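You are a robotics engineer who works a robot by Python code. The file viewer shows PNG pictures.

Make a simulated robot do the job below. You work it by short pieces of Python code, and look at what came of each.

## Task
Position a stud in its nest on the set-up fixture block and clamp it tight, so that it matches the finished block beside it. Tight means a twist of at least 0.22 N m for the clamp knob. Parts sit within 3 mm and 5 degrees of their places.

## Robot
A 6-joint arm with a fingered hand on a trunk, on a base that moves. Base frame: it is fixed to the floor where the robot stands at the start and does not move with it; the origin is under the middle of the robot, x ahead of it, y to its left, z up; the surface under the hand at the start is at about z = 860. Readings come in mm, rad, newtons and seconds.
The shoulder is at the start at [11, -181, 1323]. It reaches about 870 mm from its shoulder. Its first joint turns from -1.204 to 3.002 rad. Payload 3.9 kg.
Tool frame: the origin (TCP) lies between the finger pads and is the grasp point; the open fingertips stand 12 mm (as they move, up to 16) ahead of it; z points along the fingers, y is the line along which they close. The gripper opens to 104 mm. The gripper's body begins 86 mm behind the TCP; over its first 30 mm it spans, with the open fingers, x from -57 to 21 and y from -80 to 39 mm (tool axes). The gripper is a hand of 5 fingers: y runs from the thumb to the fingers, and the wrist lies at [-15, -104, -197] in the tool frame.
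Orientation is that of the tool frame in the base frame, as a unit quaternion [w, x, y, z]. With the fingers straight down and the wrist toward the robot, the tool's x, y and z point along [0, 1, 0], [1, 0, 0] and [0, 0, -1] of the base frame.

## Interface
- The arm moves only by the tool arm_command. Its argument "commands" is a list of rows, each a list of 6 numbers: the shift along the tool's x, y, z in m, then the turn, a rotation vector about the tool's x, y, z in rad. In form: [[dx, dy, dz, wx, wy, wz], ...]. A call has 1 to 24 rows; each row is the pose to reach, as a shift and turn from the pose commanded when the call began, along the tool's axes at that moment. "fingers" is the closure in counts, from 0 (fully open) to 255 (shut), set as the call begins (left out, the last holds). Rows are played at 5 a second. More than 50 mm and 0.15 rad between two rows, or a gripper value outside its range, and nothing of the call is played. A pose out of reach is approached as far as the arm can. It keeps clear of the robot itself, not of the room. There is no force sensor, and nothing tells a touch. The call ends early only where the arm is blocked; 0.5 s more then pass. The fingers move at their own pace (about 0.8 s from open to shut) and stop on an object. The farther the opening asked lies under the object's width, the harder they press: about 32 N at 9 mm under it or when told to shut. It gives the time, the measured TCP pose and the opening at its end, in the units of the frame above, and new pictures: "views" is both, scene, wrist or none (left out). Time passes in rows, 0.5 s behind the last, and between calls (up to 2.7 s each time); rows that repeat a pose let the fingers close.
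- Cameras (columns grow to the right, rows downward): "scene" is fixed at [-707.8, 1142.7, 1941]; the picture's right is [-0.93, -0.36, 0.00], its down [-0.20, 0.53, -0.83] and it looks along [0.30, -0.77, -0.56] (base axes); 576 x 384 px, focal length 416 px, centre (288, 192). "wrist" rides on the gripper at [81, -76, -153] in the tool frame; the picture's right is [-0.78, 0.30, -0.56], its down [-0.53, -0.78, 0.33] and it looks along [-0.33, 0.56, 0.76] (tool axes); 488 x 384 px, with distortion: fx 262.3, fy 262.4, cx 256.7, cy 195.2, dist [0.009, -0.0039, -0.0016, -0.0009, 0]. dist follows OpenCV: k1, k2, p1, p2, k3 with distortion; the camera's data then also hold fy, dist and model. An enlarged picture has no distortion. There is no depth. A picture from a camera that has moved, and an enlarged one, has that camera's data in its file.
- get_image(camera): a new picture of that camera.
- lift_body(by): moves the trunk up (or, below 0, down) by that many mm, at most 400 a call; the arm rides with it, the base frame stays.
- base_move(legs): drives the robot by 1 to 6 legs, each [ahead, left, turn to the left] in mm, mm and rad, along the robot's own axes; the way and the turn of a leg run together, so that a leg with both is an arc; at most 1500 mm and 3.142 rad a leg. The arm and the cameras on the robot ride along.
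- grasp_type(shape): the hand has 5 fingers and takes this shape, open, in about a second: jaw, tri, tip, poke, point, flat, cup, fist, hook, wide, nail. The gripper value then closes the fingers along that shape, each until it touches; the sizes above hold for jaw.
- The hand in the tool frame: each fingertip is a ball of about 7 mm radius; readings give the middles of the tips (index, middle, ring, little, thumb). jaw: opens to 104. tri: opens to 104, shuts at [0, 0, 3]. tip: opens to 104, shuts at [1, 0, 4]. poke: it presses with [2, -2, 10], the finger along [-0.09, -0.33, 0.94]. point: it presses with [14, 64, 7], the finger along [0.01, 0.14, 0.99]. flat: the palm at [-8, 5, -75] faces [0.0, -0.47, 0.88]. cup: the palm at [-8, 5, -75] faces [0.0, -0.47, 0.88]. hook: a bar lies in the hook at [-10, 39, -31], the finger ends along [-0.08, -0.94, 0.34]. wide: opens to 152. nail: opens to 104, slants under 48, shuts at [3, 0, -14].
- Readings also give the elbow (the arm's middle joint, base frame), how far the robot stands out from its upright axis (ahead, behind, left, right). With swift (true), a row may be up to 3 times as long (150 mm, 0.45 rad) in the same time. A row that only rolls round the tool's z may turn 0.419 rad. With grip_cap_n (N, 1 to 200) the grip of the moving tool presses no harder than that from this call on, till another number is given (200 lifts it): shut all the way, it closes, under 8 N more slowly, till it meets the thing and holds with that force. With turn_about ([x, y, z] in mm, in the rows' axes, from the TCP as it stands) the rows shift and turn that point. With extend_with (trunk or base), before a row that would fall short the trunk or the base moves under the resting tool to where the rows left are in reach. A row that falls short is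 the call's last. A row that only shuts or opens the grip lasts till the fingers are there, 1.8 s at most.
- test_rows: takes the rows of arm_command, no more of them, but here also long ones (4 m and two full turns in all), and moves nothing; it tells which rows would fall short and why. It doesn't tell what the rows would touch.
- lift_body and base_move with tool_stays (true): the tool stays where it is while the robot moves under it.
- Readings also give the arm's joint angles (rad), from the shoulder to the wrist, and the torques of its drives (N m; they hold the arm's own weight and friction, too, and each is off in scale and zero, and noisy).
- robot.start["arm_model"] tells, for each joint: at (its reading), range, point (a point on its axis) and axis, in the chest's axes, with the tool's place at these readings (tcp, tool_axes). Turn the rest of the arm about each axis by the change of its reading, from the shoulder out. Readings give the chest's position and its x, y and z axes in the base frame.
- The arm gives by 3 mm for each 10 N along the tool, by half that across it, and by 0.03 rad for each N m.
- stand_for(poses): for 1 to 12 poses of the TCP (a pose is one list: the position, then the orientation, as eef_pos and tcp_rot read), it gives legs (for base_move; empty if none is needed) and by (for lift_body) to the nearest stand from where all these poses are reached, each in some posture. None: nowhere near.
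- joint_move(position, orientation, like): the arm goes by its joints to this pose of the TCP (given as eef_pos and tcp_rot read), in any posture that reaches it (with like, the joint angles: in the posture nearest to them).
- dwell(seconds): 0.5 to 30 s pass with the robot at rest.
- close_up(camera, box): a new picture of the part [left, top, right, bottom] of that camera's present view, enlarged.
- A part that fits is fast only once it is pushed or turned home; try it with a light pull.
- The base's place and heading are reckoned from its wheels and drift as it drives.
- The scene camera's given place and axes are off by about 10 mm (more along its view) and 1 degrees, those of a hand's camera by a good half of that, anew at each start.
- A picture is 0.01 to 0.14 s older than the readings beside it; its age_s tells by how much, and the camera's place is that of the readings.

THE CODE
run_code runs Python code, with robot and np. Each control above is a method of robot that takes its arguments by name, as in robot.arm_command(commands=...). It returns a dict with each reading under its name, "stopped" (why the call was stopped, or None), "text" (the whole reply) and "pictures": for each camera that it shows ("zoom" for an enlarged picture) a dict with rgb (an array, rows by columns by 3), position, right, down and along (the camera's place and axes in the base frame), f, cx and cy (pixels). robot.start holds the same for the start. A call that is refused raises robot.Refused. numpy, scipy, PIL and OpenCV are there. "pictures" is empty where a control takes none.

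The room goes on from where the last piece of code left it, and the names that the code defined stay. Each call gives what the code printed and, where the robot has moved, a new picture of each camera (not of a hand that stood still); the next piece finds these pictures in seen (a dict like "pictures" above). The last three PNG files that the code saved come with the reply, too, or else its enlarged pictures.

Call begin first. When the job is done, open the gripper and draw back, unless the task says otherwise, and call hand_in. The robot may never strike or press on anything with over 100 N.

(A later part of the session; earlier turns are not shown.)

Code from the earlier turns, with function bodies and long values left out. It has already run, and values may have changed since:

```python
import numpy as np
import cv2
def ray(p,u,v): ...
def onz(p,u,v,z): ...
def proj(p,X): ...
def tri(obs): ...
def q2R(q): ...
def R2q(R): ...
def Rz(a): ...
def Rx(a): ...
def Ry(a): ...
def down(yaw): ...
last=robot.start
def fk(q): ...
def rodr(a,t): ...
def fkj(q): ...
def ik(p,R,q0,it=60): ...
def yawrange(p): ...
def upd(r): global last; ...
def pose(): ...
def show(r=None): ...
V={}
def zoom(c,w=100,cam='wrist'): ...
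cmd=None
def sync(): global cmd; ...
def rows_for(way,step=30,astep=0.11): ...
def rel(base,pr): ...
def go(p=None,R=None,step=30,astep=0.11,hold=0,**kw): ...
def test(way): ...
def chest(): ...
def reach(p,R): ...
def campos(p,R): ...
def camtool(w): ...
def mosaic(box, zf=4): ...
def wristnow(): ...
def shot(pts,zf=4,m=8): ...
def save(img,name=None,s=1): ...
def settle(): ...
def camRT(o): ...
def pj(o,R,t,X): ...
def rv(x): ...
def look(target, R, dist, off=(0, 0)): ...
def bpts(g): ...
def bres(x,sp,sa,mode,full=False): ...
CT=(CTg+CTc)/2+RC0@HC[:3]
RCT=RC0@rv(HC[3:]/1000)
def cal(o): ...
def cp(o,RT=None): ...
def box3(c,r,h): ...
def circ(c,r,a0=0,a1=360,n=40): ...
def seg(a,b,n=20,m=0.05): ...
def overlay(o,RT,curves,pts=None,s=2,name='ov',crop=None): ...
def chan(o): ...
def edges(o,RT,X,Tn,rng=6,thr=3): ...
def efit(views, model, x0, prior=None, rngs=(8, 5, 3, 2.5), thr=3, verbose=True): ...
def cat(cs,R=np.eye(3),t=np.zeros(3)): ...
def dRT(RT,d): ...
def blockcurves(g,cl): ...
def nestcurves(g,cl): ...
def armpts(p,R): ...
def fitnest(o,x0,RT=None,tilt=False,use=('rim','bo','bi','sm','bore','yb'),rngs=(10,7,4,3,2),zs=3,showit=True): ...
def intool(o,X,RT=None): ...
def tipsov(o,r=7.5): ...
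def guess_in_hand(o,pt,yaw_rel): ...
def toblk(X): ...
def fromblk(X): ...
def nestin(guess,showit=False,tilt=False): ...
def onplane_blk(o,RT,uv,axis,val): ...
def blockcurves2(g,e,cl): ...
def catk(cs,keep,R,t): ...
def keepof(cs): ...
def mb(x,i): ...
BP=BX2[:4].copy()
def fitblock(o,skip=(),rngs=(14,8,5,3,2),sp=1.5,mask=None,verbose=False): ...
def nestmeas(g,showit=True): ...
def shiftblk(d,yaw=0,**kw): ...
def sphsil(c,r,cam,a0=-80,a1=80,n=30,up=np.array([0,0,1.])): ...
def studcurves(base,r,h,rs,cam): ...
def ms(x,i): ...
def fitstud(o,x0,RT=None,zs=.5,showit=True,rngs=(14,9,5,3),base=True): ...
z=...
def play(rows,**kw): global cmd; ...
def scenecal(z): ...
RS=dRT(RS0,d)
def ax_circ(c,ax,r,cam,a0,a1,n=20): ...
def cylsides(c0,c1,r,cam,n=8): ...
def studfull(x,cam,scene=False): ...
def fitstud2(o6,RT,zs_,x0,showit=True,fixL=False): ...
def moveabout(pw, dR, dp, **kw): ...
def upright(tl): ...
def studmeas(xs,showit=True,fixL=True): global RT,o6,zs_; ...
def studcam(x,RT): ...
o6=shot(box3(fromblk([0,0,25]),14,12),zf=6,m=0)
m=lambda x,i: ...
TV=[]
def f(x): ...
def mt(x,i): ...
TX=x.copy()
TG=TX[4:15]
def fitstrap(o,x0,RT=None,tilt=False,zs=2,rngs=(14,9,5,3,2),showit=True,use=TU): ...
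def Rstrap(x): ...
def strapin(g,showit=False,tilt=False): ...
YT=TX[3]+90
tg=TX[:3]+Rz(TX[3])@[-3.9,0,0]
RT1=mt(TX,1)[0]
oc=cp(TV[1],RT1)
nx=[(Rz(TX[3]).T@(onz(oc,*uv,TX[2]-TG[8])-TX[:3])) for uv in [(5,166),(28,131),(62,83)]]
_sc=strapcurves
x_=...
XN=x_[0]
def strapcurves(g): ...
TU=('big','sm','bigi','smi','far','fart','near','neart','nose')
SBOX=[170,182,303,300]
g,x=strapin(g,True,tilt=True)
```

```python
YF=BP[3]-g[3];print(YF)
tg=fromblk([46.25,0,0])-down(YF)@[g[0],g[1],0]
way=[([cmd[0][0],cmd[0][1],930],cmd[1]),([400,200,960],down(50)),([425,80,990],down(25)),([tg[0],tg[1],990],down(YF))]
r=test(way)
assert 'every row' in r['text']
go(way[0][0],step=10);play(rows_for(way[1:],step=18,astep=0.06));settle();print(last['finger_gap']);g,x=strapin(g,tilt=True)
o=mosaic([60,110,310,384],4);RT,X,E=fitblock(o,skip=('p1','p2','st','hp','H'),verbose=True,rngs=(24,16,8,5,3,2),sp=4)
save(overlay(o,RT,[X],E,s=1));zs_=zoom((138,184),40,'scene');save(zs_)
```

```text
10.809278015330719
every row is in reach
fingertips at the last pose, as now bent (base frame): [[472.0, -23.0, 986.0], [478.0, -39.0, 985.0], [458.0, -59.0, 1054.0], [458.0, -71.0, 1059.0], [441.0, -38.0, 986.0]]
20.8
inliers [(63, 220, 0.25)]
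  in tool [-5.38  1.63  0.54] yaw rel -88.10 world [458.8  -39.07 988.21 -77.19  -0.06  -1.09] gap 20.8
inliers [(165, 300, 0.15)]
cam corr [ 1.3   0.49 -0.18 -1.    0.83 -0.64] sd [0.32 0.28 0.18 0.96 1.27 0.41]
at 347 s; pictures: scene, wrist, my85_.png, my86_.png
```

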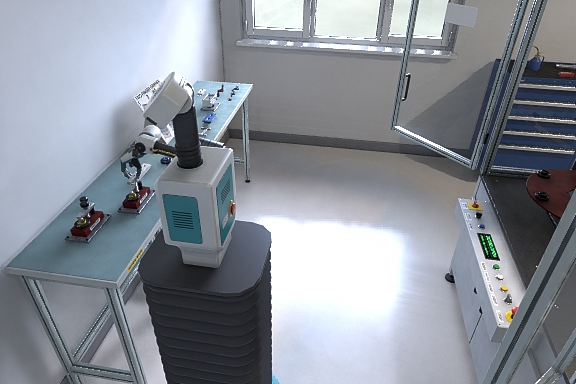

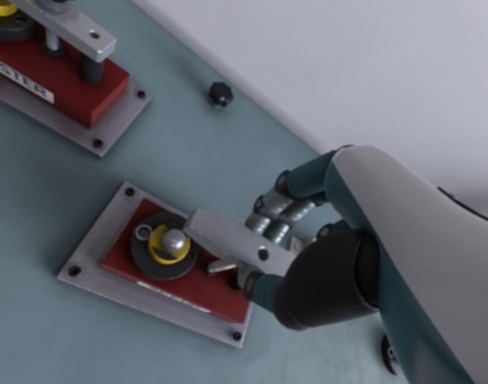

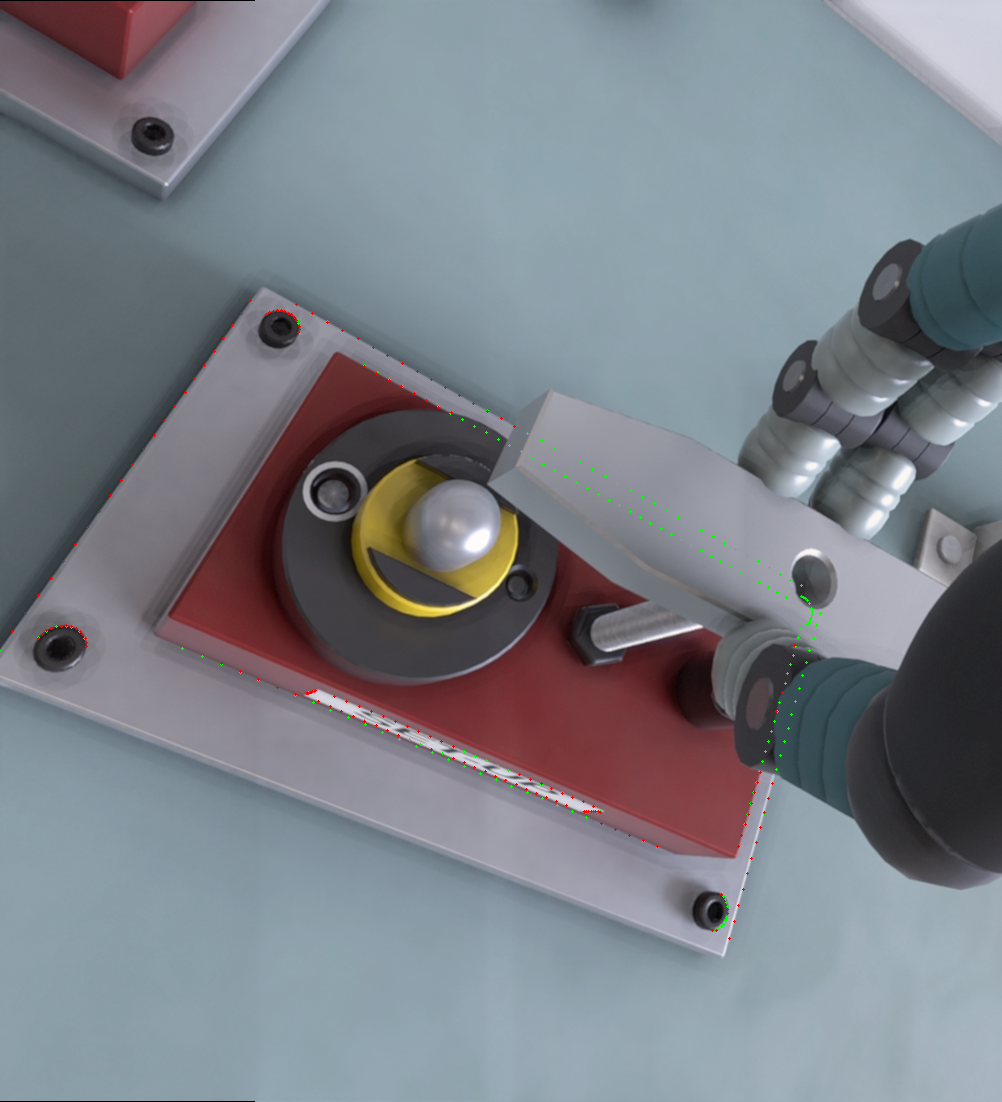

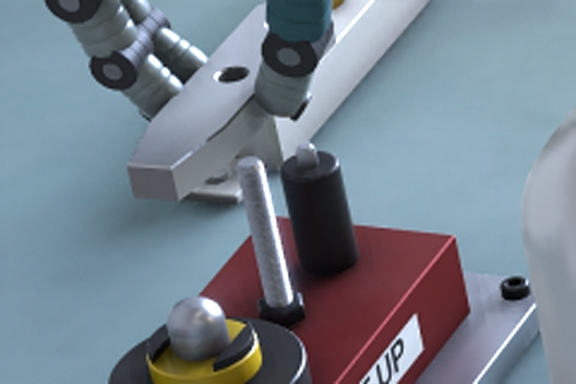

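```python
def half(z,k=2.):
    z2={a:b for a,b in z.items() if a!='_c'};z2['rgb']=cv2.resize(z['rgb'],None,fx=1/k,fy=1/k,interpolation=cv2.INTER_AREA);z2['f']=z['f']/k;z2['cx']=(z['cx']+.5)/k-.5;z2['cy']=(z['cy']+.5)/k-.5;return z2
def strapmeas(g,tl=(0,0),showit=True):
    global RT
    o=mosaic([60,150,300,384],4);RT,X,E=fitblock(o,skip=('p1','p2','st','hp','H','rback','rright'),rngs=(16,8,5,3,2),sp=2)
    o6=mosaic(SBOX,6);z=zoom((138,185),40,'scene')
    Rt=RT[0]@RCT.T;p=RT[1]-Rt@CT;x0=np.r_[p+Rt@g[:3],np.degrees(np.arctan2(Rt[1,1],Rt[0,1]))+g[3],tl]
    x1=fitstrap(o6,x0,RT=RT,tilt=True,showit=False)
    C=strapcurves(TG);UU=[('big','bigi','far','fart','near','neart','nose'),('big','sm','far','fart','near','neart','nose','tail')]
    m=lambda x,i:((RT,RS)[i],*cat([C[k] for k in UU[i]],Rstrap(x),x[:3]))
    x,E2,s=efit([o6,z],m,x1,prior=lambda y:(y[4:]-x0[4:])/3,rngs=(4,3,2),thr=2)
    bot=toblk(x[:3]+Rstrap(x)@[0,0,-12]);sb=toblk(x[:3]+Rstrap(x)@[32.2,0,-12]);yaw=(x[3]-BP[3]+180)%360-180
    g=np.r_[intool(o,x[:3],RT),(x[3]-np.degrees(np.arctan2(Rt[1,1],Rt[0,1]))+180)%360-180]
    print('wrist only',toblk(x1[:3]),x1[3:]);print('big hole bottom',bot,'small',sb,'yaw %.2f'%yaw,'roll,pitch',x[4:],'| in tool',g,'gap',last['finger_gap'],'TCP',toblk(p),'cmd',toblk(cmd[0]))
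    if showit: save(overlay(o6,RT,[m(x,0)[1]],E2[0],s=1));save(overlay(z,RS,[m(x,1)[1],circ(fromblk([46.25,0,59.1]),3.1,n=16),circ(fromblk([78.46,0,44.7]),2,n=12)],E2[1],s=2))
    return bot,yaw,g,x
go(cmd[0]+[0,0,-12],step=4);settle()
b,yw,g,x=strapmeas(g,(0,-1))
```

```text
inliers [(145, 230, 0.12)]
inliers [(67, 220, 0.29)]
inliers [(62, 172, 0.28), (36, 180, 0.41)]
wrist only [46.95  0.72 75.26] [-78.02   0.67   0.67]
big hole bottom [46.92  0.63 63.6 ] small [79.11  0.15 63.57] yaw -0.85 roll,pitch [0.27 0.05] | in tool [ -4.99   1.54   0.81 -89.2 ] gap 21.4 TCP [41.89 -0.83 76.39] cmd [41.52 -0.93 77.82]
at 349 s; pictures: scene, wrist, my87_.png, my88_.png
```

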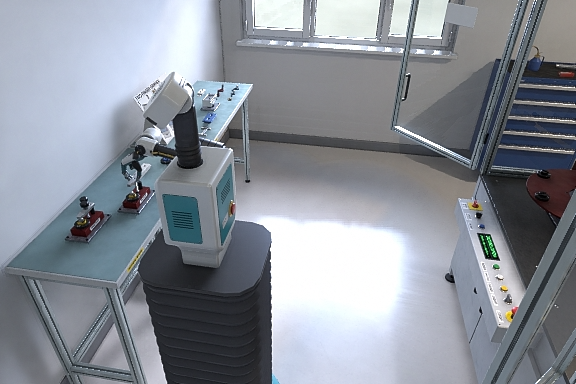

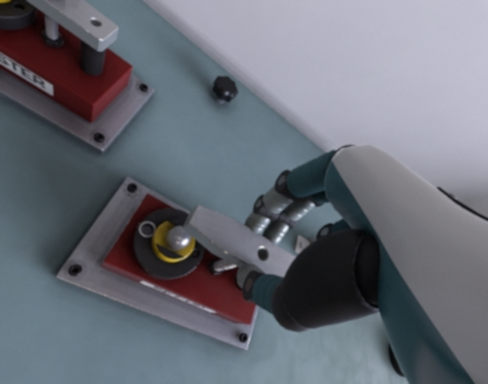

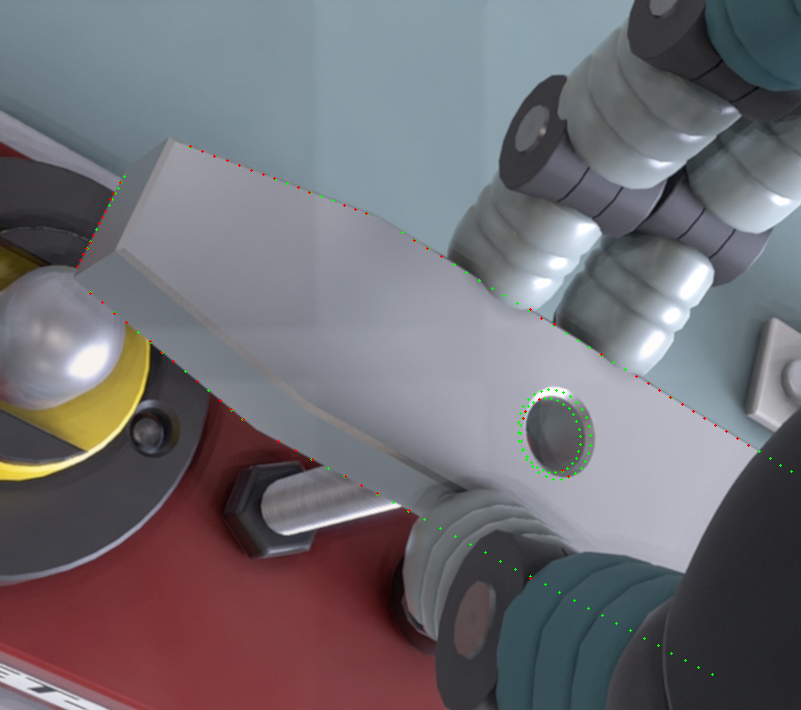

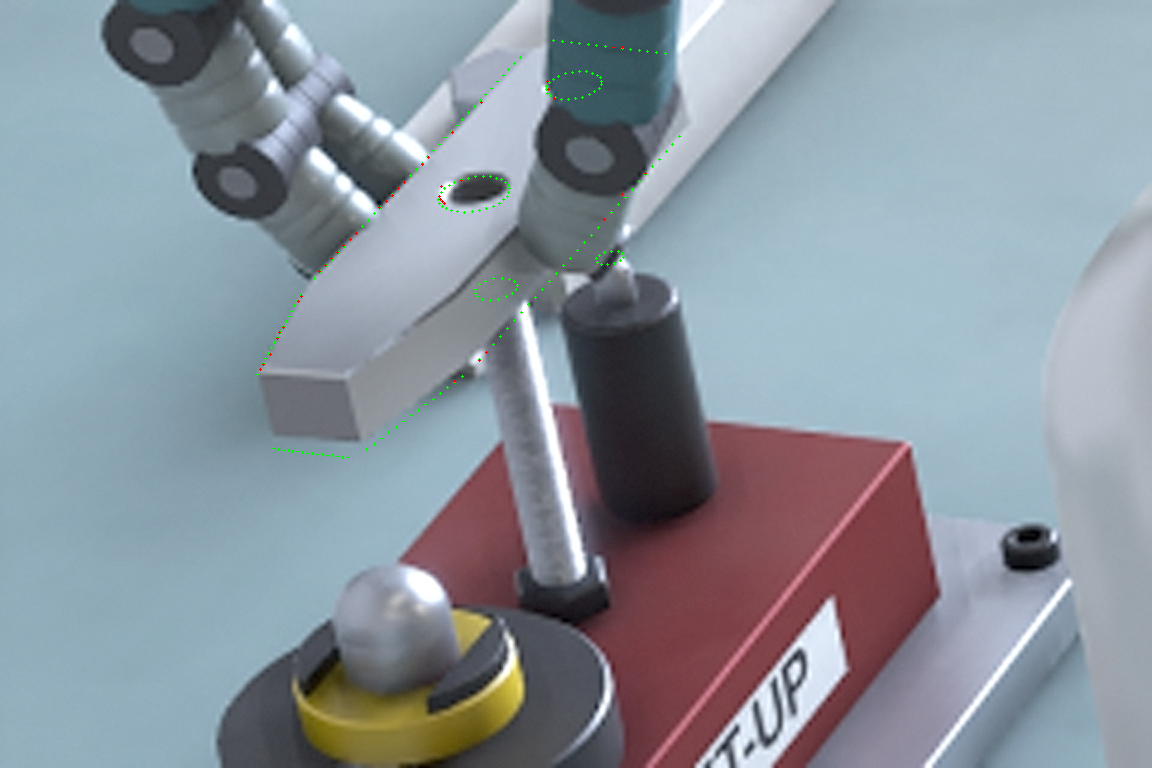

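```python
def strapmeas(g,tl=(0,0),showit=True):
    global RT,o6,z
    o=mosaic([60,150,300,384],4);RT,X,E=fitblock(o,skip=('p1','p2','st','hp','H','rback','rright'),rngs=(16,8,5,3,2),sp=2)
    o6=mosaic(SBOX,6);z=zoom((138,185),40,'scene')
    Rt=RT[0]@RCT.T;p=RT[1]-Rt@CT;x0=np.r_[p+Rt@g[:3],np.degrees(np.arctan2(Rt[1,1],Rt[0,1]))+g[3],tl]
    C=strapcurves(TG);C['nearv']=seg([-30,-TG[3],-TG[8]],[-16,-TG[3],-TG[8]],8);C['farv']=seg([TG[4],TG[10],0],[24,TG[10],0],30)
    C['ntop']=seg([XN+.6,-6,0],[XN+.6,6,0],14);C['nl']=seg([XN,7.2,-1],[XN,7.2,-11],10);C['fars']=seg([TG[4],TG[10],0],[10,TG[10],0],20)
    UU=[('big','farv','fart','nearv','neart','nose'),('big','fars','fart','nearv','neart','nose','ntop','nl')]
    m=lambda x,i:((RT,RS)[i],*cat([C[k] for k in UU[i]],Rstrap(x),x[:3]))
    x,E2,s=efit([o6,z],m,x0,prior=lambda y:(y[4:]-x0[4:])/3,rngs=(12,10,7,4,3,2),thr=1.5)
    bot=toblk(x[:3]+Rstrap(x)@[0,0,-12]);sb=toblk(x[:3]+Rstrap(x)@[32.2,0,-12]);yaw=(x[3]-BP[3]+180)%360-180
    g=np.r_[intool(o,x[:3],RT),(x[3]-np.degrees(np.arctan2(Rt[1,1],Rt[0,1]))+180)%360-180]
    print('big hole bottom',bot,'small',sb,'yaw %.2f'%yaw,'roll,pitch',x[4:],'| in tool',g,'gap',last['finger_gap'],'TCP',toblk(p),'cmd',toblk(cmd[0]))
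    if showit: save(overlay(o6,RT,[m(x,0)[1]],E2[0],s=1));save(overlay(z,RS,[m(x,1)[1],circ(fromblk([46.25,0,59.1]),3.1,n=16),circ(fromblk([78.46,0,44.7]),2,n=12),circ(fromblk([78.46,0,36.1]),8.9,n=22)],E2[1],s=2))
    return bot,yaw,g,x
b,yw,g,x=strapmeas(g,(0,2))
```

```text
inliers [(143, 230, 0.11)]
inliers [(59, 114, 0.36), (54, 128, 0.4)]
big hole bottom [47.11  0.21 63.89] small [79.3   0.27 62.99] yaw 0.10 roll,pitch [-4.13  1.59] | in tool [ -5.5    2.06   0.56 -88.24] gap 21.4 TCP [41.88 -0.82 76.39] cmd [41.52 -0.93 77.82]
at 349 s; pictures: my89_.png, my90_.png
```

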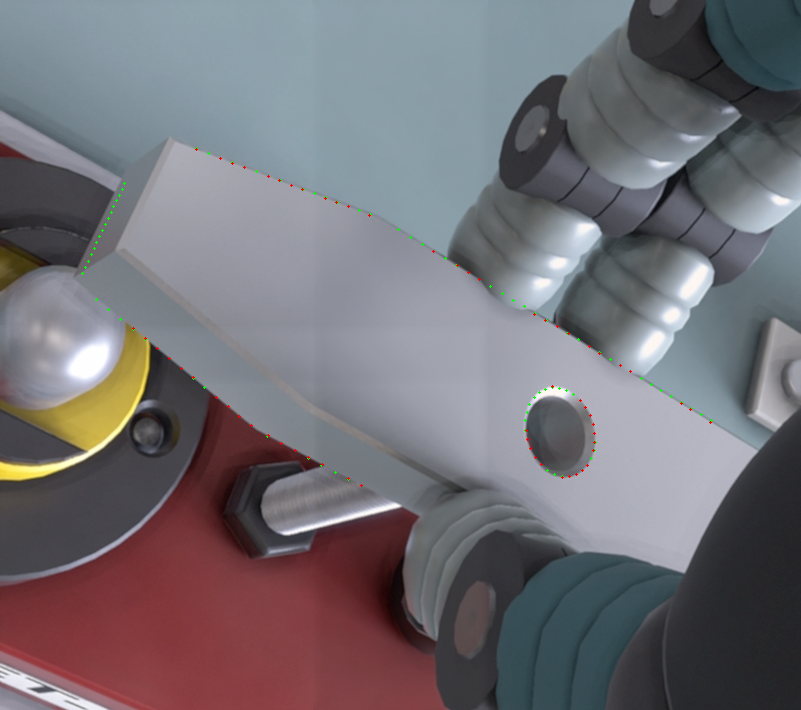

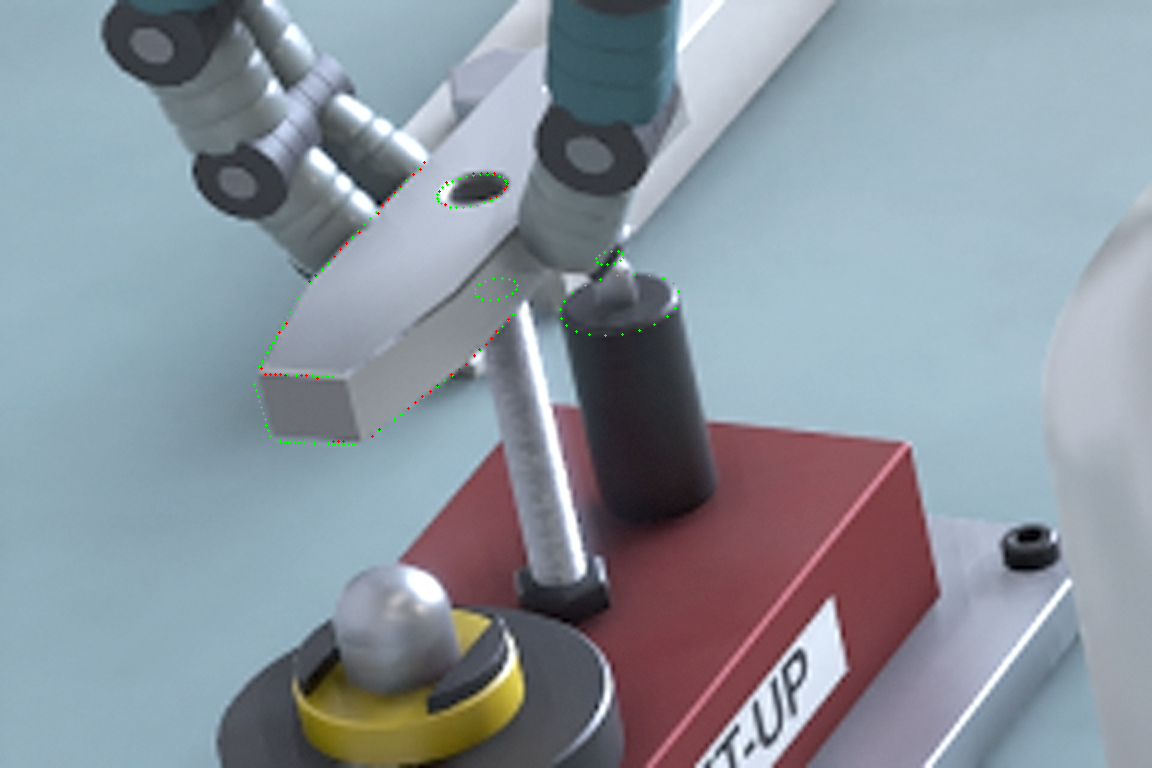

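```python
dR=Rz(BP[3])@(Rz(0)@Ry(-1.5)@Rx(3.6))@Rz(BP[3]).T
moveabout(fromblk(b),dR,Rz(BP[3])@(np.array([46.25,0,61.5])-b),astep=0.03,step=2);settle()
b,yw,g,x=strapmeas(g,(0,0))
```

```text
inliers [(158, 224, 0.08)]
inliers [(63, 114, 0.36), (44, 128, 0.28)]
big hole bottom [46.6   0.34 61.21] small [78.8   0.78 61.03] yaw 0.79 roll,pitch [-0.68  0.32] | in tool [ -5.87   2.22   0.95 -87.58] gap 21.3 TCP [40.71 -1.62 73.87] cmd [40.3  -2.01 75.19]
at 350 s; pictures: scene, wrist, my91_.png, my92_.png
```

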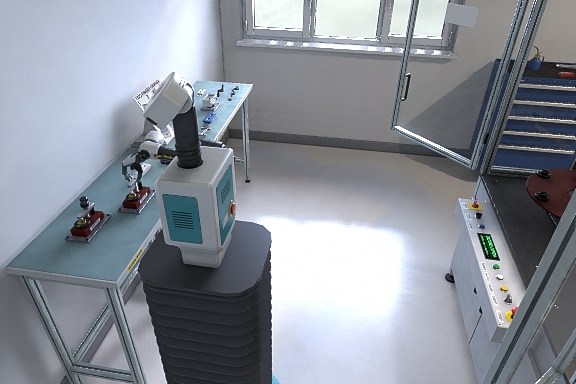

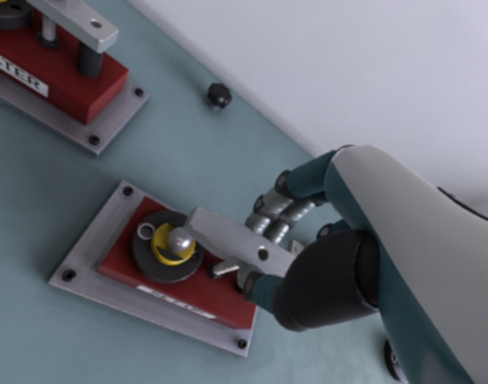

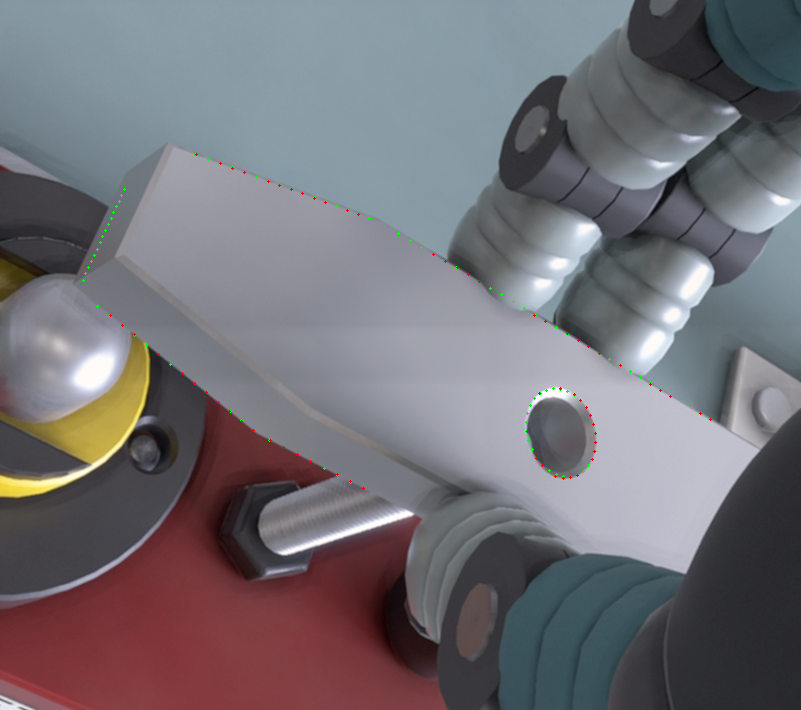

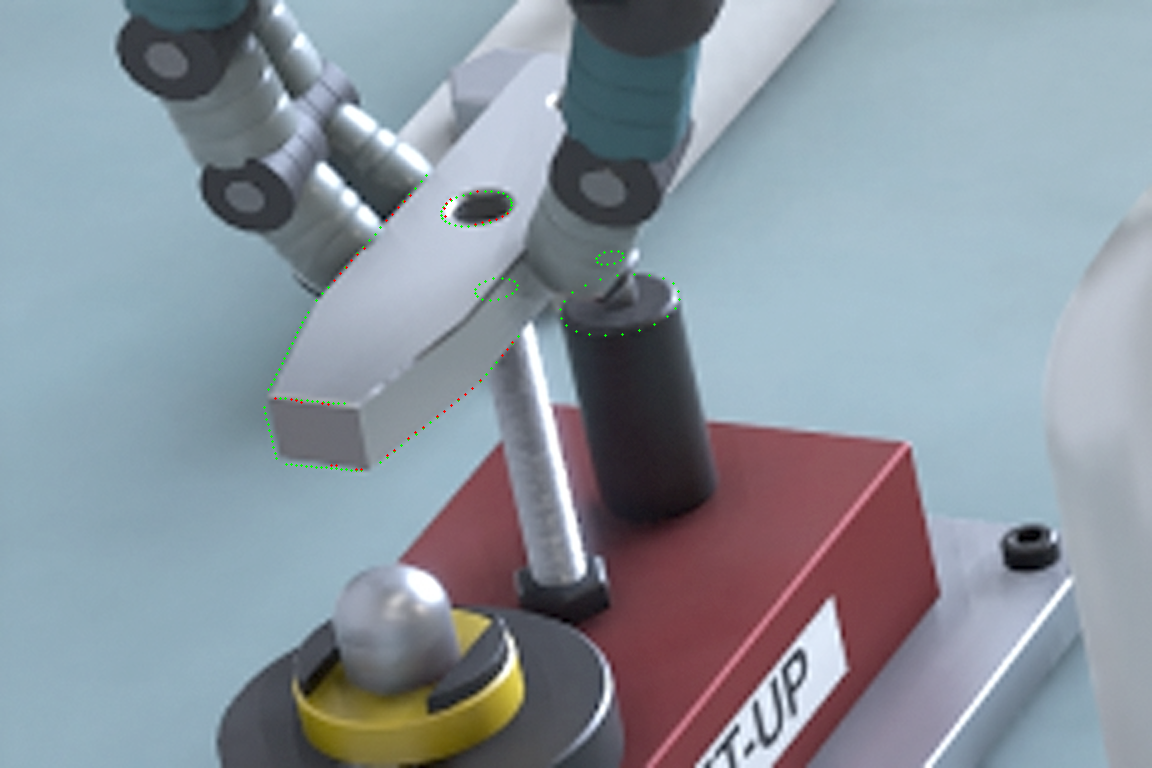

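```python
moveabout(fromblk(b),Rz(-0.7),Rz(BP[3])@np.array([-0.3,-0.3,-6]),step=1.0);settle()
b,yw,g,x=strapmeas(g,x[4:],False)
if b[2]<57:
    moveabout(fromblk(b),Rz(-yw*.7),np.array([0,0,-8.]),step=1.3);settle()
    b,yw,g,x=strapmeas(g,x[4:])
```

```text
inliers [(161, 224, 0.09)]
inliers [(59, 114, 0.18), (56, 128, 0.19)]
big hole bottom [46.62 -0.02 55.68] small [78.82  0.45 55.61] yaw 0.84 roll,pitch [0.24 0.14] | in tool [ -6.08   2.15   0.79 -87.05] gap 21.3 TCP [40.48 -2.03 68.19] cmd [39.97 -2.24 69.19]
inliers [(145, 205, 0.11)]
inliers [(61, 114, 0.31), (53, 128, 0.2)]
big hole bottom [47.51  0.74 47.68] small [79.69  0.98 48.64] yaw 0.43 roll,pitch [-0.46 -1.69] | in tool [ -6.2    2.62   0.59 -86.51] gap 21.4 TCP [40.8  -1.48 59.94] cmd [39.95 -2.17 61.19]
at 355 s; pictures: scene, wrist, my93_.png, my94_.png
```

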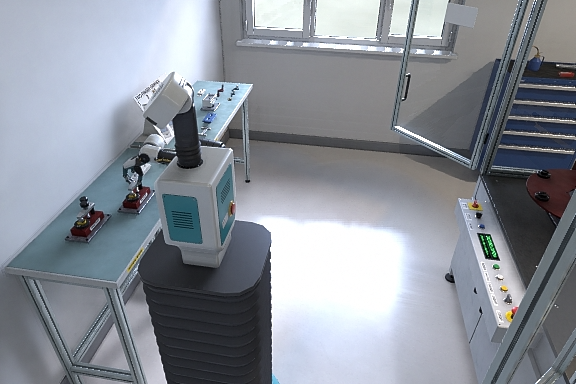

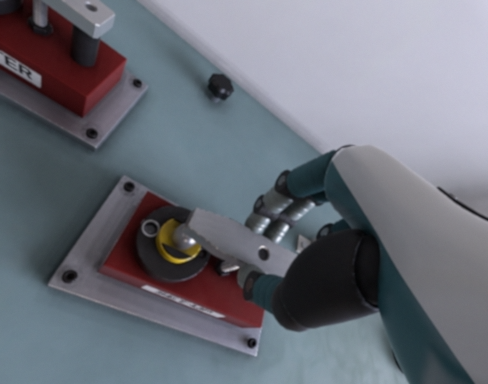

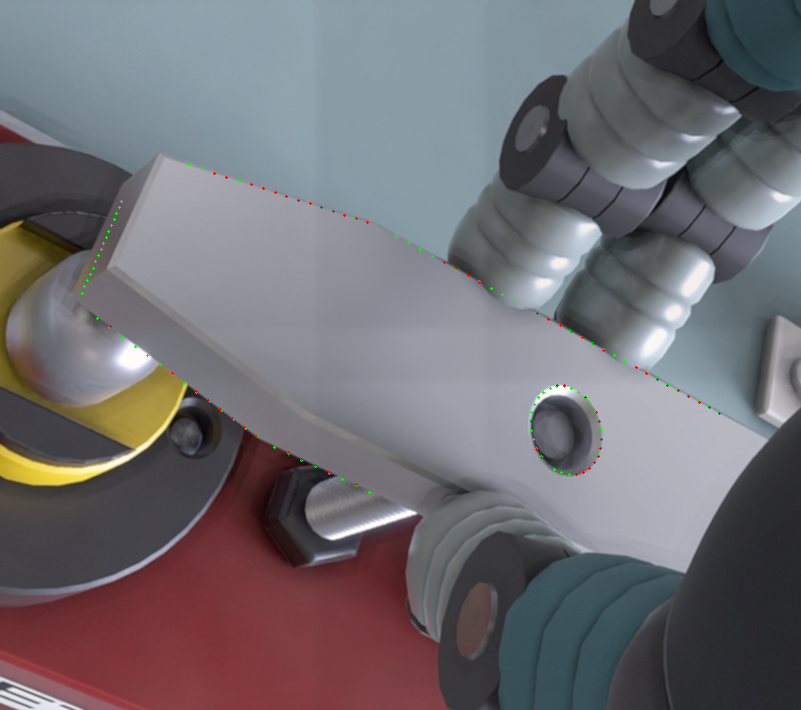

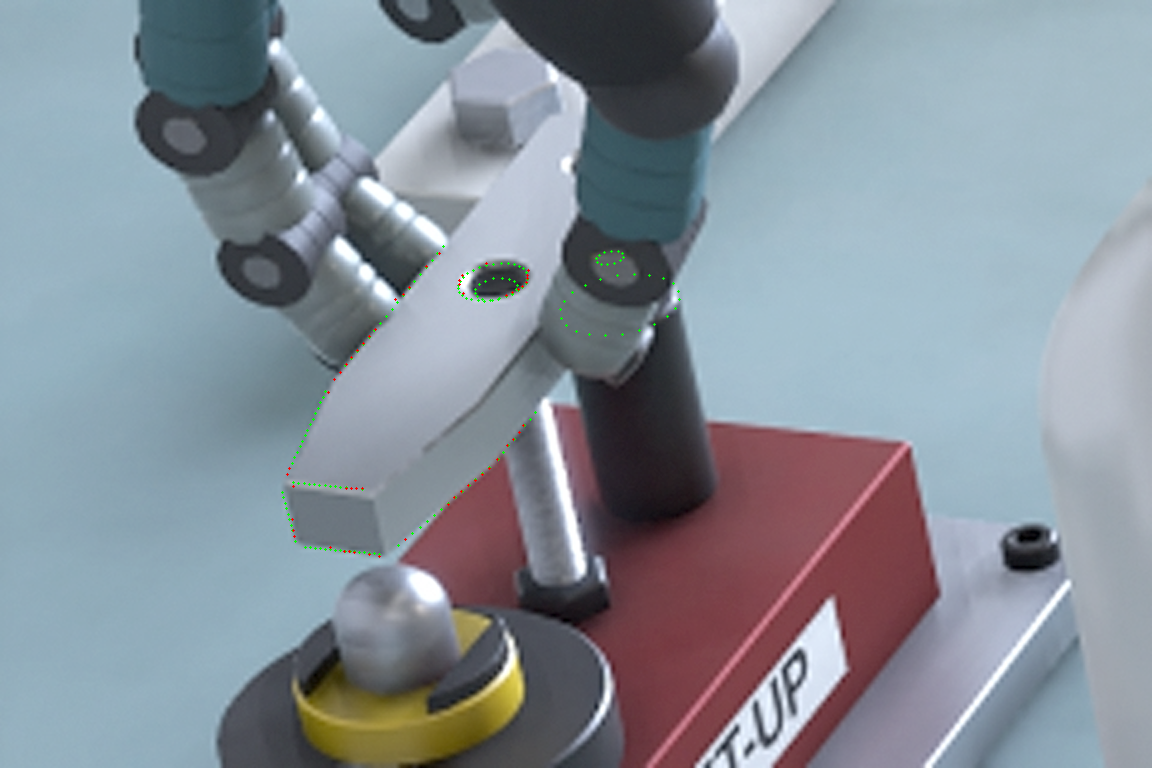

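```python
moveabout(fromblk([46.25,0,50]),Rz(-0.6),np.array([0,0,-6.5]),step=1.0);settle()
b,yw,g,x=strapmeas(g,x[4:],False)
if b[2]<42.8:
    moveabout(fromblk([46.25,0,50]),Rz(0),np.array([0,0,-(b[2]-36.3)]),step=1.0);settle()
    b,yw,g,x=strapmeas(g,x[4:])
```

```text
inliers [(146, 205, 0.1)]
inliers [(56, 114, 0.16), (52, 128, 0.24)]
big hole bottom [46.54 -0.21 42.7 ] small [78.71 -0.81 44.11] yaw -1.07 roll,pitch [-1.   -2.51] | in tool [ -4.91   1.61  -0.99 -87.52] gap 21.4 TCP [41.06 -1.22 53.47] cmd [39.93 -2.1  54.69]
inliers [(127, 169, 0.11)]
inliers [(55, 114, 0.29), (56, 128, 0.44)]
big hole bottom [46.51  0.18 36.92] small [78.7  -0.25 37.74] yaw -0.76 roll,pitch [ 0.23 -1.47] | in tool [ -5.19   1.83  -0.67 -87.26] gap 21.4 TCP [40.93 -1.32 47.99] cmd [39.93 -2.1  48.29]
at 360 s; pictures: scene, wrist, my95_.png, my96_.png
```

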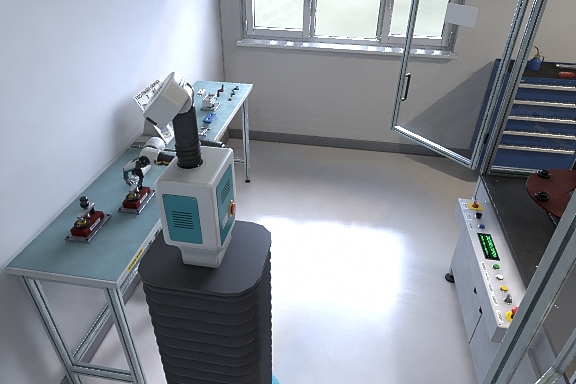

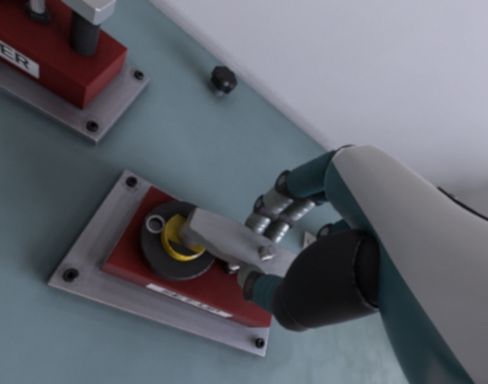

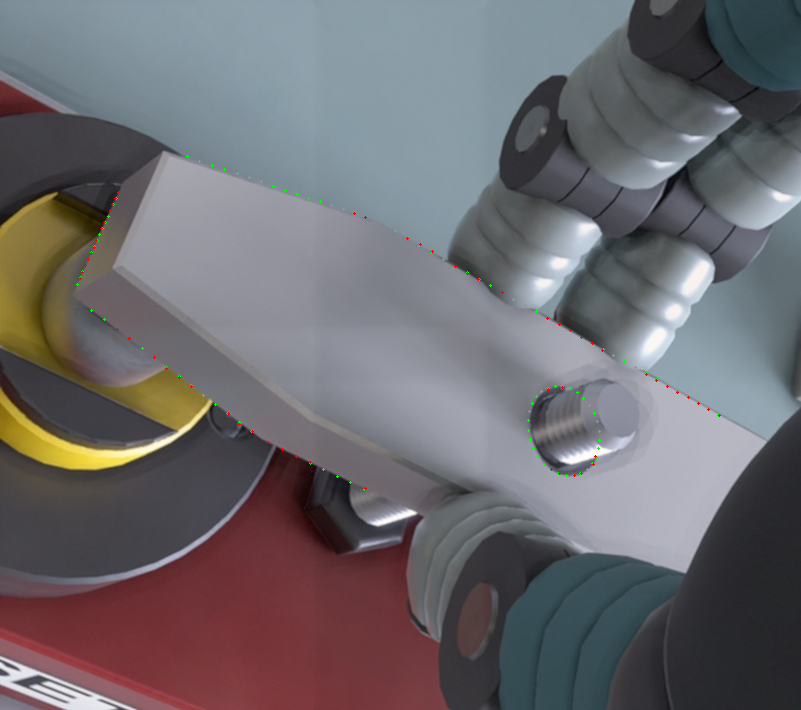

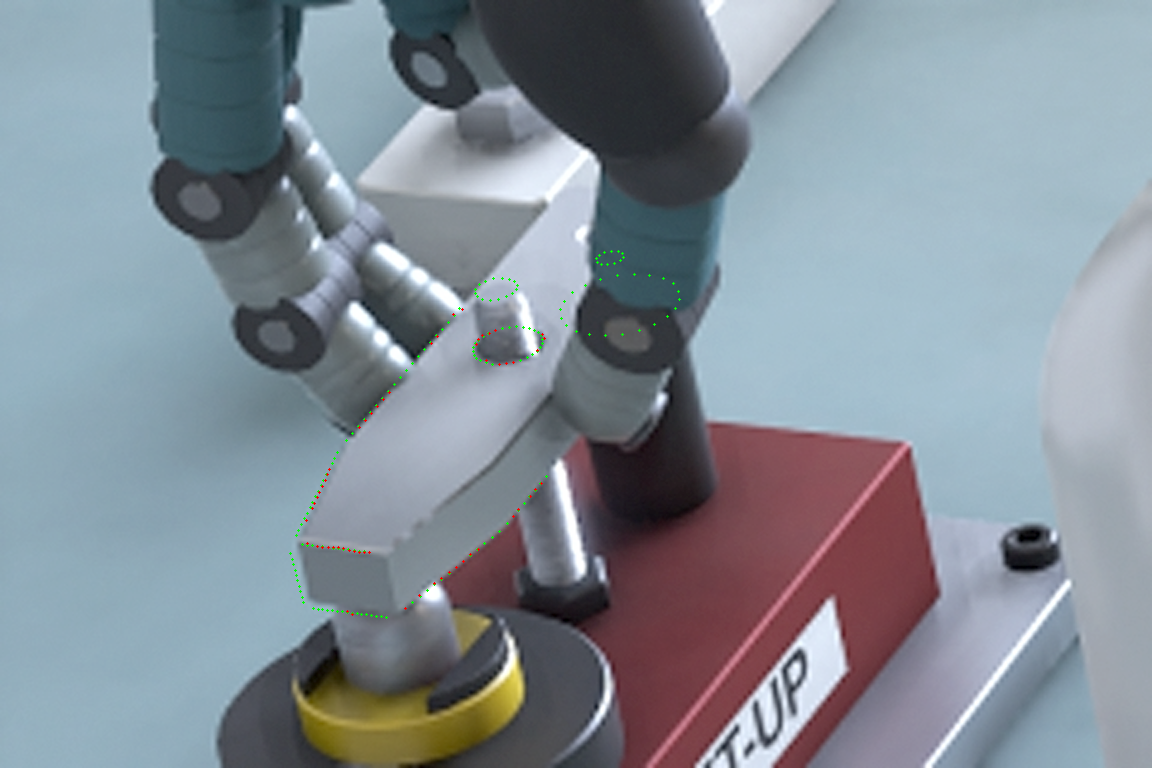

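```python
go(cmd[0]+[0,0,-0.7]);go(fingers=150,hold=4);go(cmd[0]+[0,0,30],step=6);go(cmd[0]+[0,0,30],down(12),step=10,fingers=0);settle()
o=shot([fromblk(p) for p in [[-58,50,-29],[-58,-50,-29],[122,50,-29],[122,-50,-29],[90,0,50]]],zf=4)
RT,X,E=fitblock(o,skip=('p1','p2','hp','H','rback'));o6=shot([fromblk(p) for p in [[-12,14,50],[-12,-14,36],[92,14,50],[92,-14,36]]],zf=6,m=3);z=zoom((138,188),40,'scene')
C=strapcurves(TG);C['ntop']=seg([XN+.6,-6,0],[XN+.6,6,0],14);C['nl']=seg([XN,7.2,-1],[XN,7.2,-11],10)
UU=[('sm','far','fart','near','neart','tail'),('sm','far','fart','near','neart','nose','ntop','tail')]
m=lambda x,i:((RT,RS)[i],*cat([C[k] for k in UU[i]],Rstrap(x),x[:3]))
x,E2,s=efit([o6,z],m,np.r_[fromblk([46.3,0,48.8]),BP[3],0,0],rngs=(8,5,3,2),thr=1.5);print(toblk(x[:3]),x[3]-BP[3],x[4:])
save(overlay(o6,RT,[m(x,0)[1]],E2[0],s=1));save(z,s=2)
```

```text
inliers [(180, 278, 0.12)]
inliers [(97, 134, 0.12), (87, 164, 0.17)]
[46.61  0.33 48.06] 0.29439466818560334 [-1.66 -0.23]
at 365 s; pictures: scene, wrist, my97_.png, my98_.png
```

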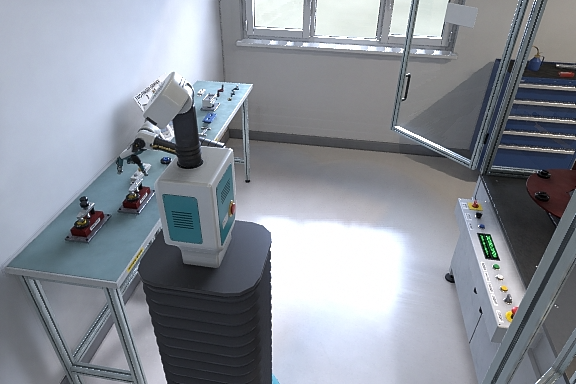

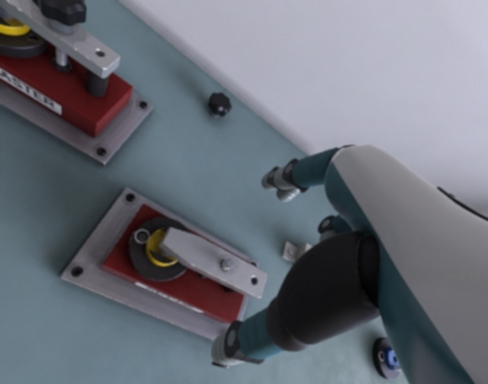

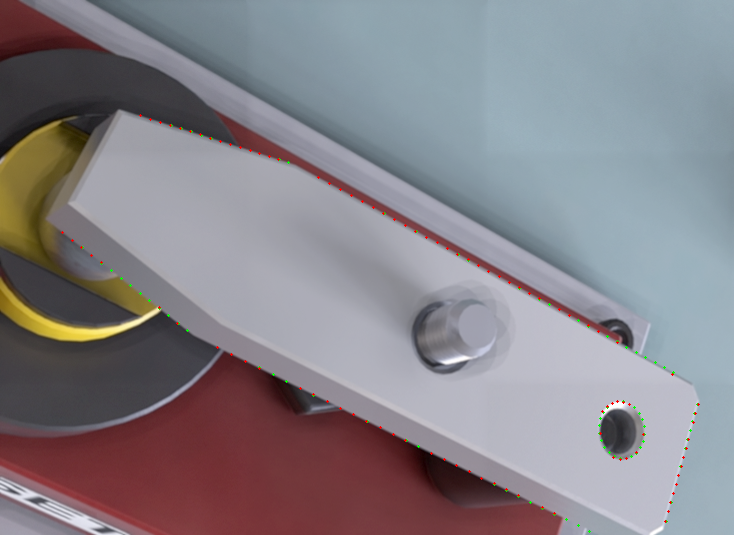

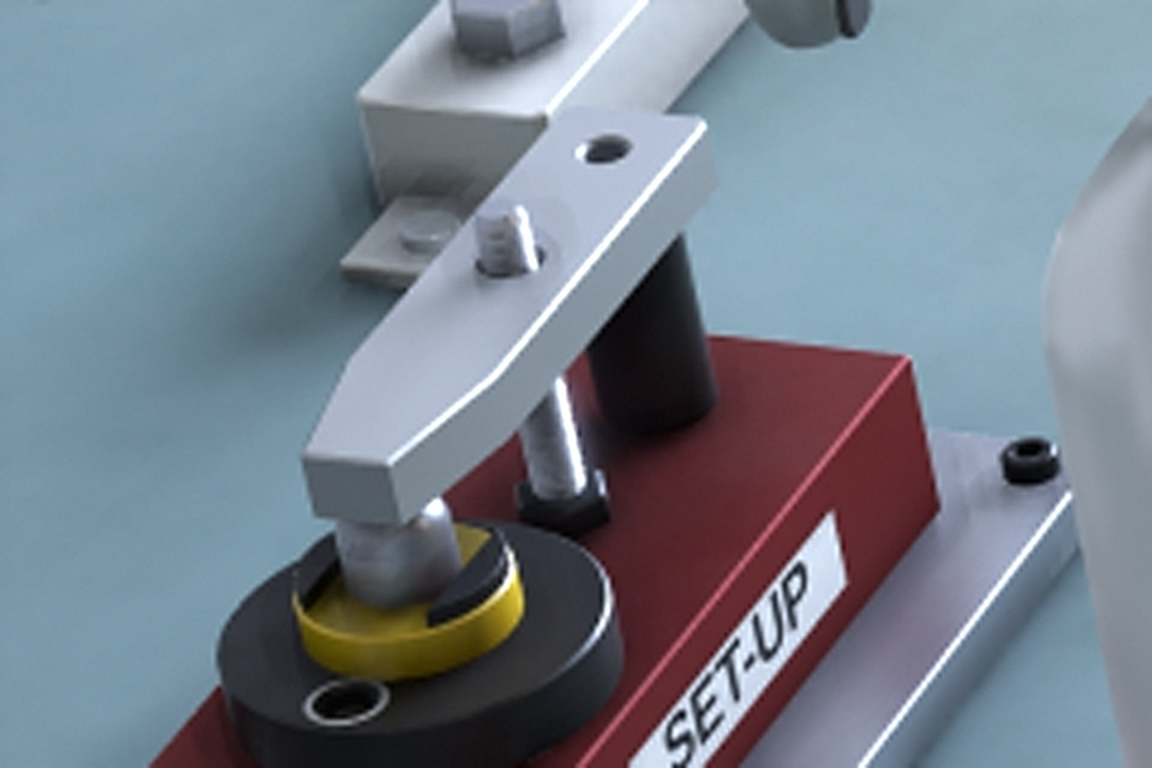

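```python
w=cp(dict(seen['wrist'],tcp=pose()));zk=zoom((219,104),81);zk['tcp']=pose();save(zk)
for uv in [(130,10),(200,67),(280,137)]: p=onz(w,*uv,860);print('table back edge',p,'u=',p[:2]@[0.9763,0.2165])
for uv in [(140,10),(208,67),(287,137)]: p=onz(w,*uv,860);print('wall',p,'u=',p[:2]@[0.9763,0.2165])
wa=cp(V['a']);print(tri([(w,220,103),(cp(V['a_knob']),250,168)]))
zs_=zoom((86,203),30,'scene');save(zs_)
```

```text
table back edge [687.77 256.41 860.  ] u= 726.9867167120898
table back edge [713.15 144.16 860.  ] u= 727.4614545723603
table back edge [740.46 -23.63 860.  ] u= 717.7935303860992
wall [702.88 252.48 860.  ] u= 740.8858981189347
wall [727.11 137.98 860.  ] u= 739.7463079601943
wall [754.86 -33.73 860.  ] u= 729.6673232525061
(array([671.9 ,  81.7 , 879.29]), [array([ 0.4, -1.5]), array([-2.1,  7.8])])
at 365 s; pictures: my99_.png, my100_.png
```

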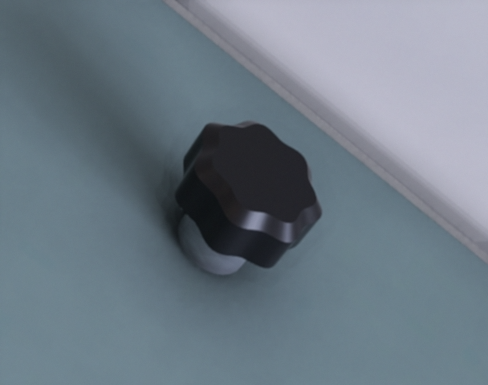

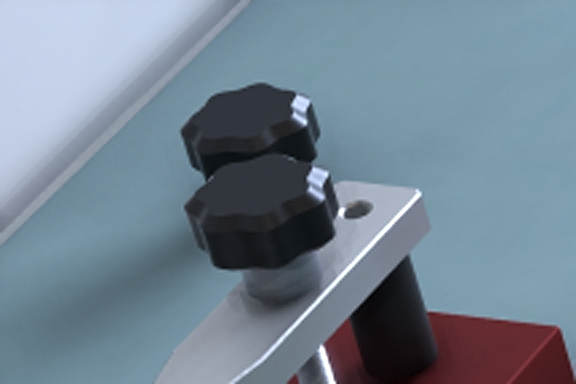

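```python
KT,res=tri([(cp(zk),255,170),(cp(zs_,RS),250,115)]);print(KT,res,KT[:2]@[0.9763,0.2165])
KM,res=tri([(cp(V['b_master']),298,181),(cp(zs_,RS),259,186)]);print('master knob top',KM,res)
rod=fromblk([46.25,0,0]);c,C=chest();print(C.T@(KT-c),C.T@(rod+[0,0,70]-c),last['trunk travel left (down, up)'])
for dz in (0,-60,-120,-180):
  for fw in (0,30):
    for lf in (-130,-200):
        off=np.array([fw,lf,dz]);k=C.T@(KT-[0,0,3]-c)-off;r_=C.T@(rod+[0,0,70]-c)-off
        print(off,'knob',np.round(k),yawrange(k),'rod',np.round(r_),yawrange(r_))
```

```text
[657.99  79.9  893.46] [array([-1.9,  2.6]), array([-2.1, -1.8])] 659.691282316179
master knob top [520.38 190.21 978.9 ] [array([-0.2,  0.1]), array([-0.5, -0.2])]
[ 738.31 -440.44 -423.07] [ 519.09 -513.43 -346.92] [-425.0, 32.0]
[   0 -130    0] knob [ 738. -310. -426.] None rod [ 519. -383. -347.] [-110, 90]
[   0 -200    0] knob [ 738. -240. -426.] None rod [ 519. -313. -347.] [-100, 90]
[  30 -130    0] knob [ 708. -310. -426.] [-50, 10] rod [ 489. -383. -347.] [-100, 90]
[  30 -200    0] knob [ 708. -240. -426.] [-50, 30] rod [ 489. -313. -347.] [-100, 90]
[   0 -130  -60] knob [ 738. -310. -366.] [-40, 0] rod [ 519. -383. -287.] [-90, 80]
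[   0 -200  -60] knob [ 738. -240. -366.] [-40, 20] rod [ 519. -313. -287.] [-90, 80]
[  30 -130  -60] knob [ 708. -310. -366.] [-60, 30] rod [ 489. -383. -287.] [-80, 80]
[  30 -200  -60] knob [ 708. -240. -366.] [-60, 40] rod [ 489. -313. -287.] [-80, 80]
[   0 -130 -120] knob [ 738. -310. -306.] [-50, 20] rod [ 519. -383. -227.] [-70, 70]
[   0 -200 -120] knob [ 738. -240. -306.] [-50, 30] rod [ 519. -313. -227.] [-70, 70]
[  30 -130 -120] knob [ 708. -310. -306.] [-70, 40] rod [ 489. -383. -227.] [-50, 80]
[  30 -200 -120] knob [ 708. -240. -306.] [-70, 50] rod [ 489. -313. -227.] [-50, 80]
[   0 -130 -180] knob [ 738. -310. -246.] [-60, 20] rod [ 519. -383. -167.] [-30, 60]
[   0 -200 -180] knob [ 738. -240. -246.] [-60, 30] rod [ 519. -313. -167.] [0, 60]
[  30 -130 -180] knob [ 708. -310. -246.] [-80, 40] rod [ 489. -383. -167.] [-20, 70]
[  30 -200 -180] knob [ 708. -240. -246.] [-70, 50] rod [ 489. -313. -167.] [0, 70]
at 365 s; pictures: none, as the robot has not moved
```

```python
go([440,40,1075],down(15))
upd(robot.base_move(legs=[[0,-190,0],[25,0,0]]));show()
upd(robot.lift_body(by=-45));sync();show()
for y in (-30,-10,12,30): print(y,[reach([658,80,z],down(y))[1] for z in (1000,940,886)])
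```

```text
off by [ 0.4  0.1 -3.8] [-0.16 -0.02 -0.14]
{'clock': 370.5, 'eef_pos': [506.7, -140.9, 1071.9], 'tcp_rot': [-0.001, 0.608, 0.794, -0.001], 'finger_gap': 98.2, 'joint angles': [0.293, 0.929, 0.0, 1.888, 0.89, -1.408, 0.211], 'robot x, y, heading': [-63.4, 179.6, 0.217], 'chest position': [-89.3, 170.5, 1321.7]}
{'clock': 371.7, 'eef_pos': [505.8, -143.0, 1029.1], 'tcp_rot': [0.001, 0.608, 0.794, 0.001], 'finger_gap': 98.2, 'joint angles': [0.29, 0.956, 0.0, 1.906, 0.908, -1.395, 0.23], 'robot x, y, heading': [-63.5, 179.5, 0.217], 'chest position': [-87.8, 170.9, 1275.1]}
-30 [np.float64(0.1), np.float64(0.2), np.float64(0.0)]
-10 [np.float64(0.0), np.float64(0.1), np.float64(0.0)]
12 [np.float64(0.2), np.float64(0.0), np.float64(0.0)]
30 [np.float64(0.1), np.float64(0.0), np.float64(0.1)]
at 372 s; pictures: scene, wrist
```

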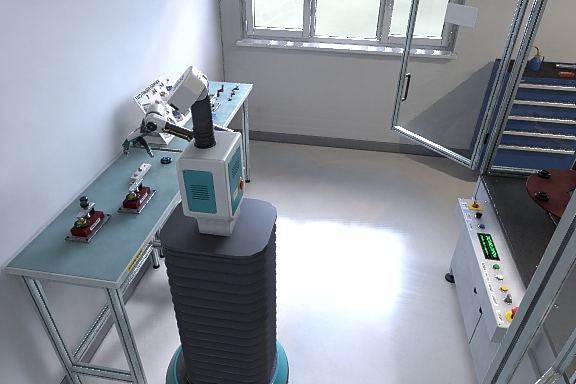

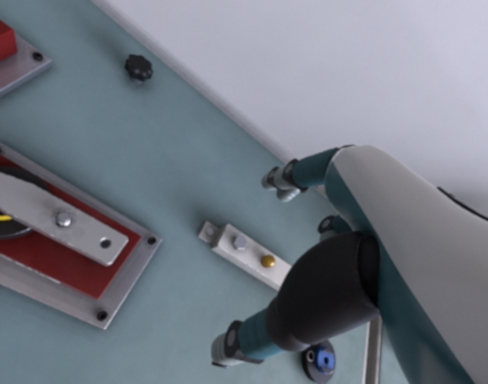

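```python
print(armpts([658,80,886],down(12)))
KV=[];KB=box3([658,80,877],20,18)
go([540,-60,1030],down(12),fingers=120)
for p,y in [([610,70,1000],45),([640,72,965],12),([640,60,975],-30)]:
    print(reach(p,down(y)))
    go([p[0],p[1],max(cmd[0][2],p[2])],down(y),step=22);go(p,step=15);settle()
    o=shot(KB,zf=6,m=0);KV.append(o);save(o)
```

```text
[[ -26.2    74.97 1275.51]
 [ -11.24    6.89 1275.47]
 [ 248.16   48.54 1072.18]
 [ 346.74   66.29 1055.93]
 [ 558.92   43.6  1083.34]
 [ 591.34   50.46 1039.42]]
(array([ 0.85,  0.19,  0.  ,  1.3 ,  0.51, -1.59, -0.52]), np.float64(0.0))
off by [ 1.6  0.1 -2.6] [-0.21  0.09 -0.13]
(array([ 0.82,  0.06,  0.  ,  1.19,  0.06, -1.34, -0.02]), np.float64(0.1))
(array([ 0.87, -0.05,  0.  ,  1.03, -0.47, -1.41,  0.73]), np.float64(0.0))
at 383 s; pictures: scene, wrist, my101_.png, my102_.png, my103_.png
```

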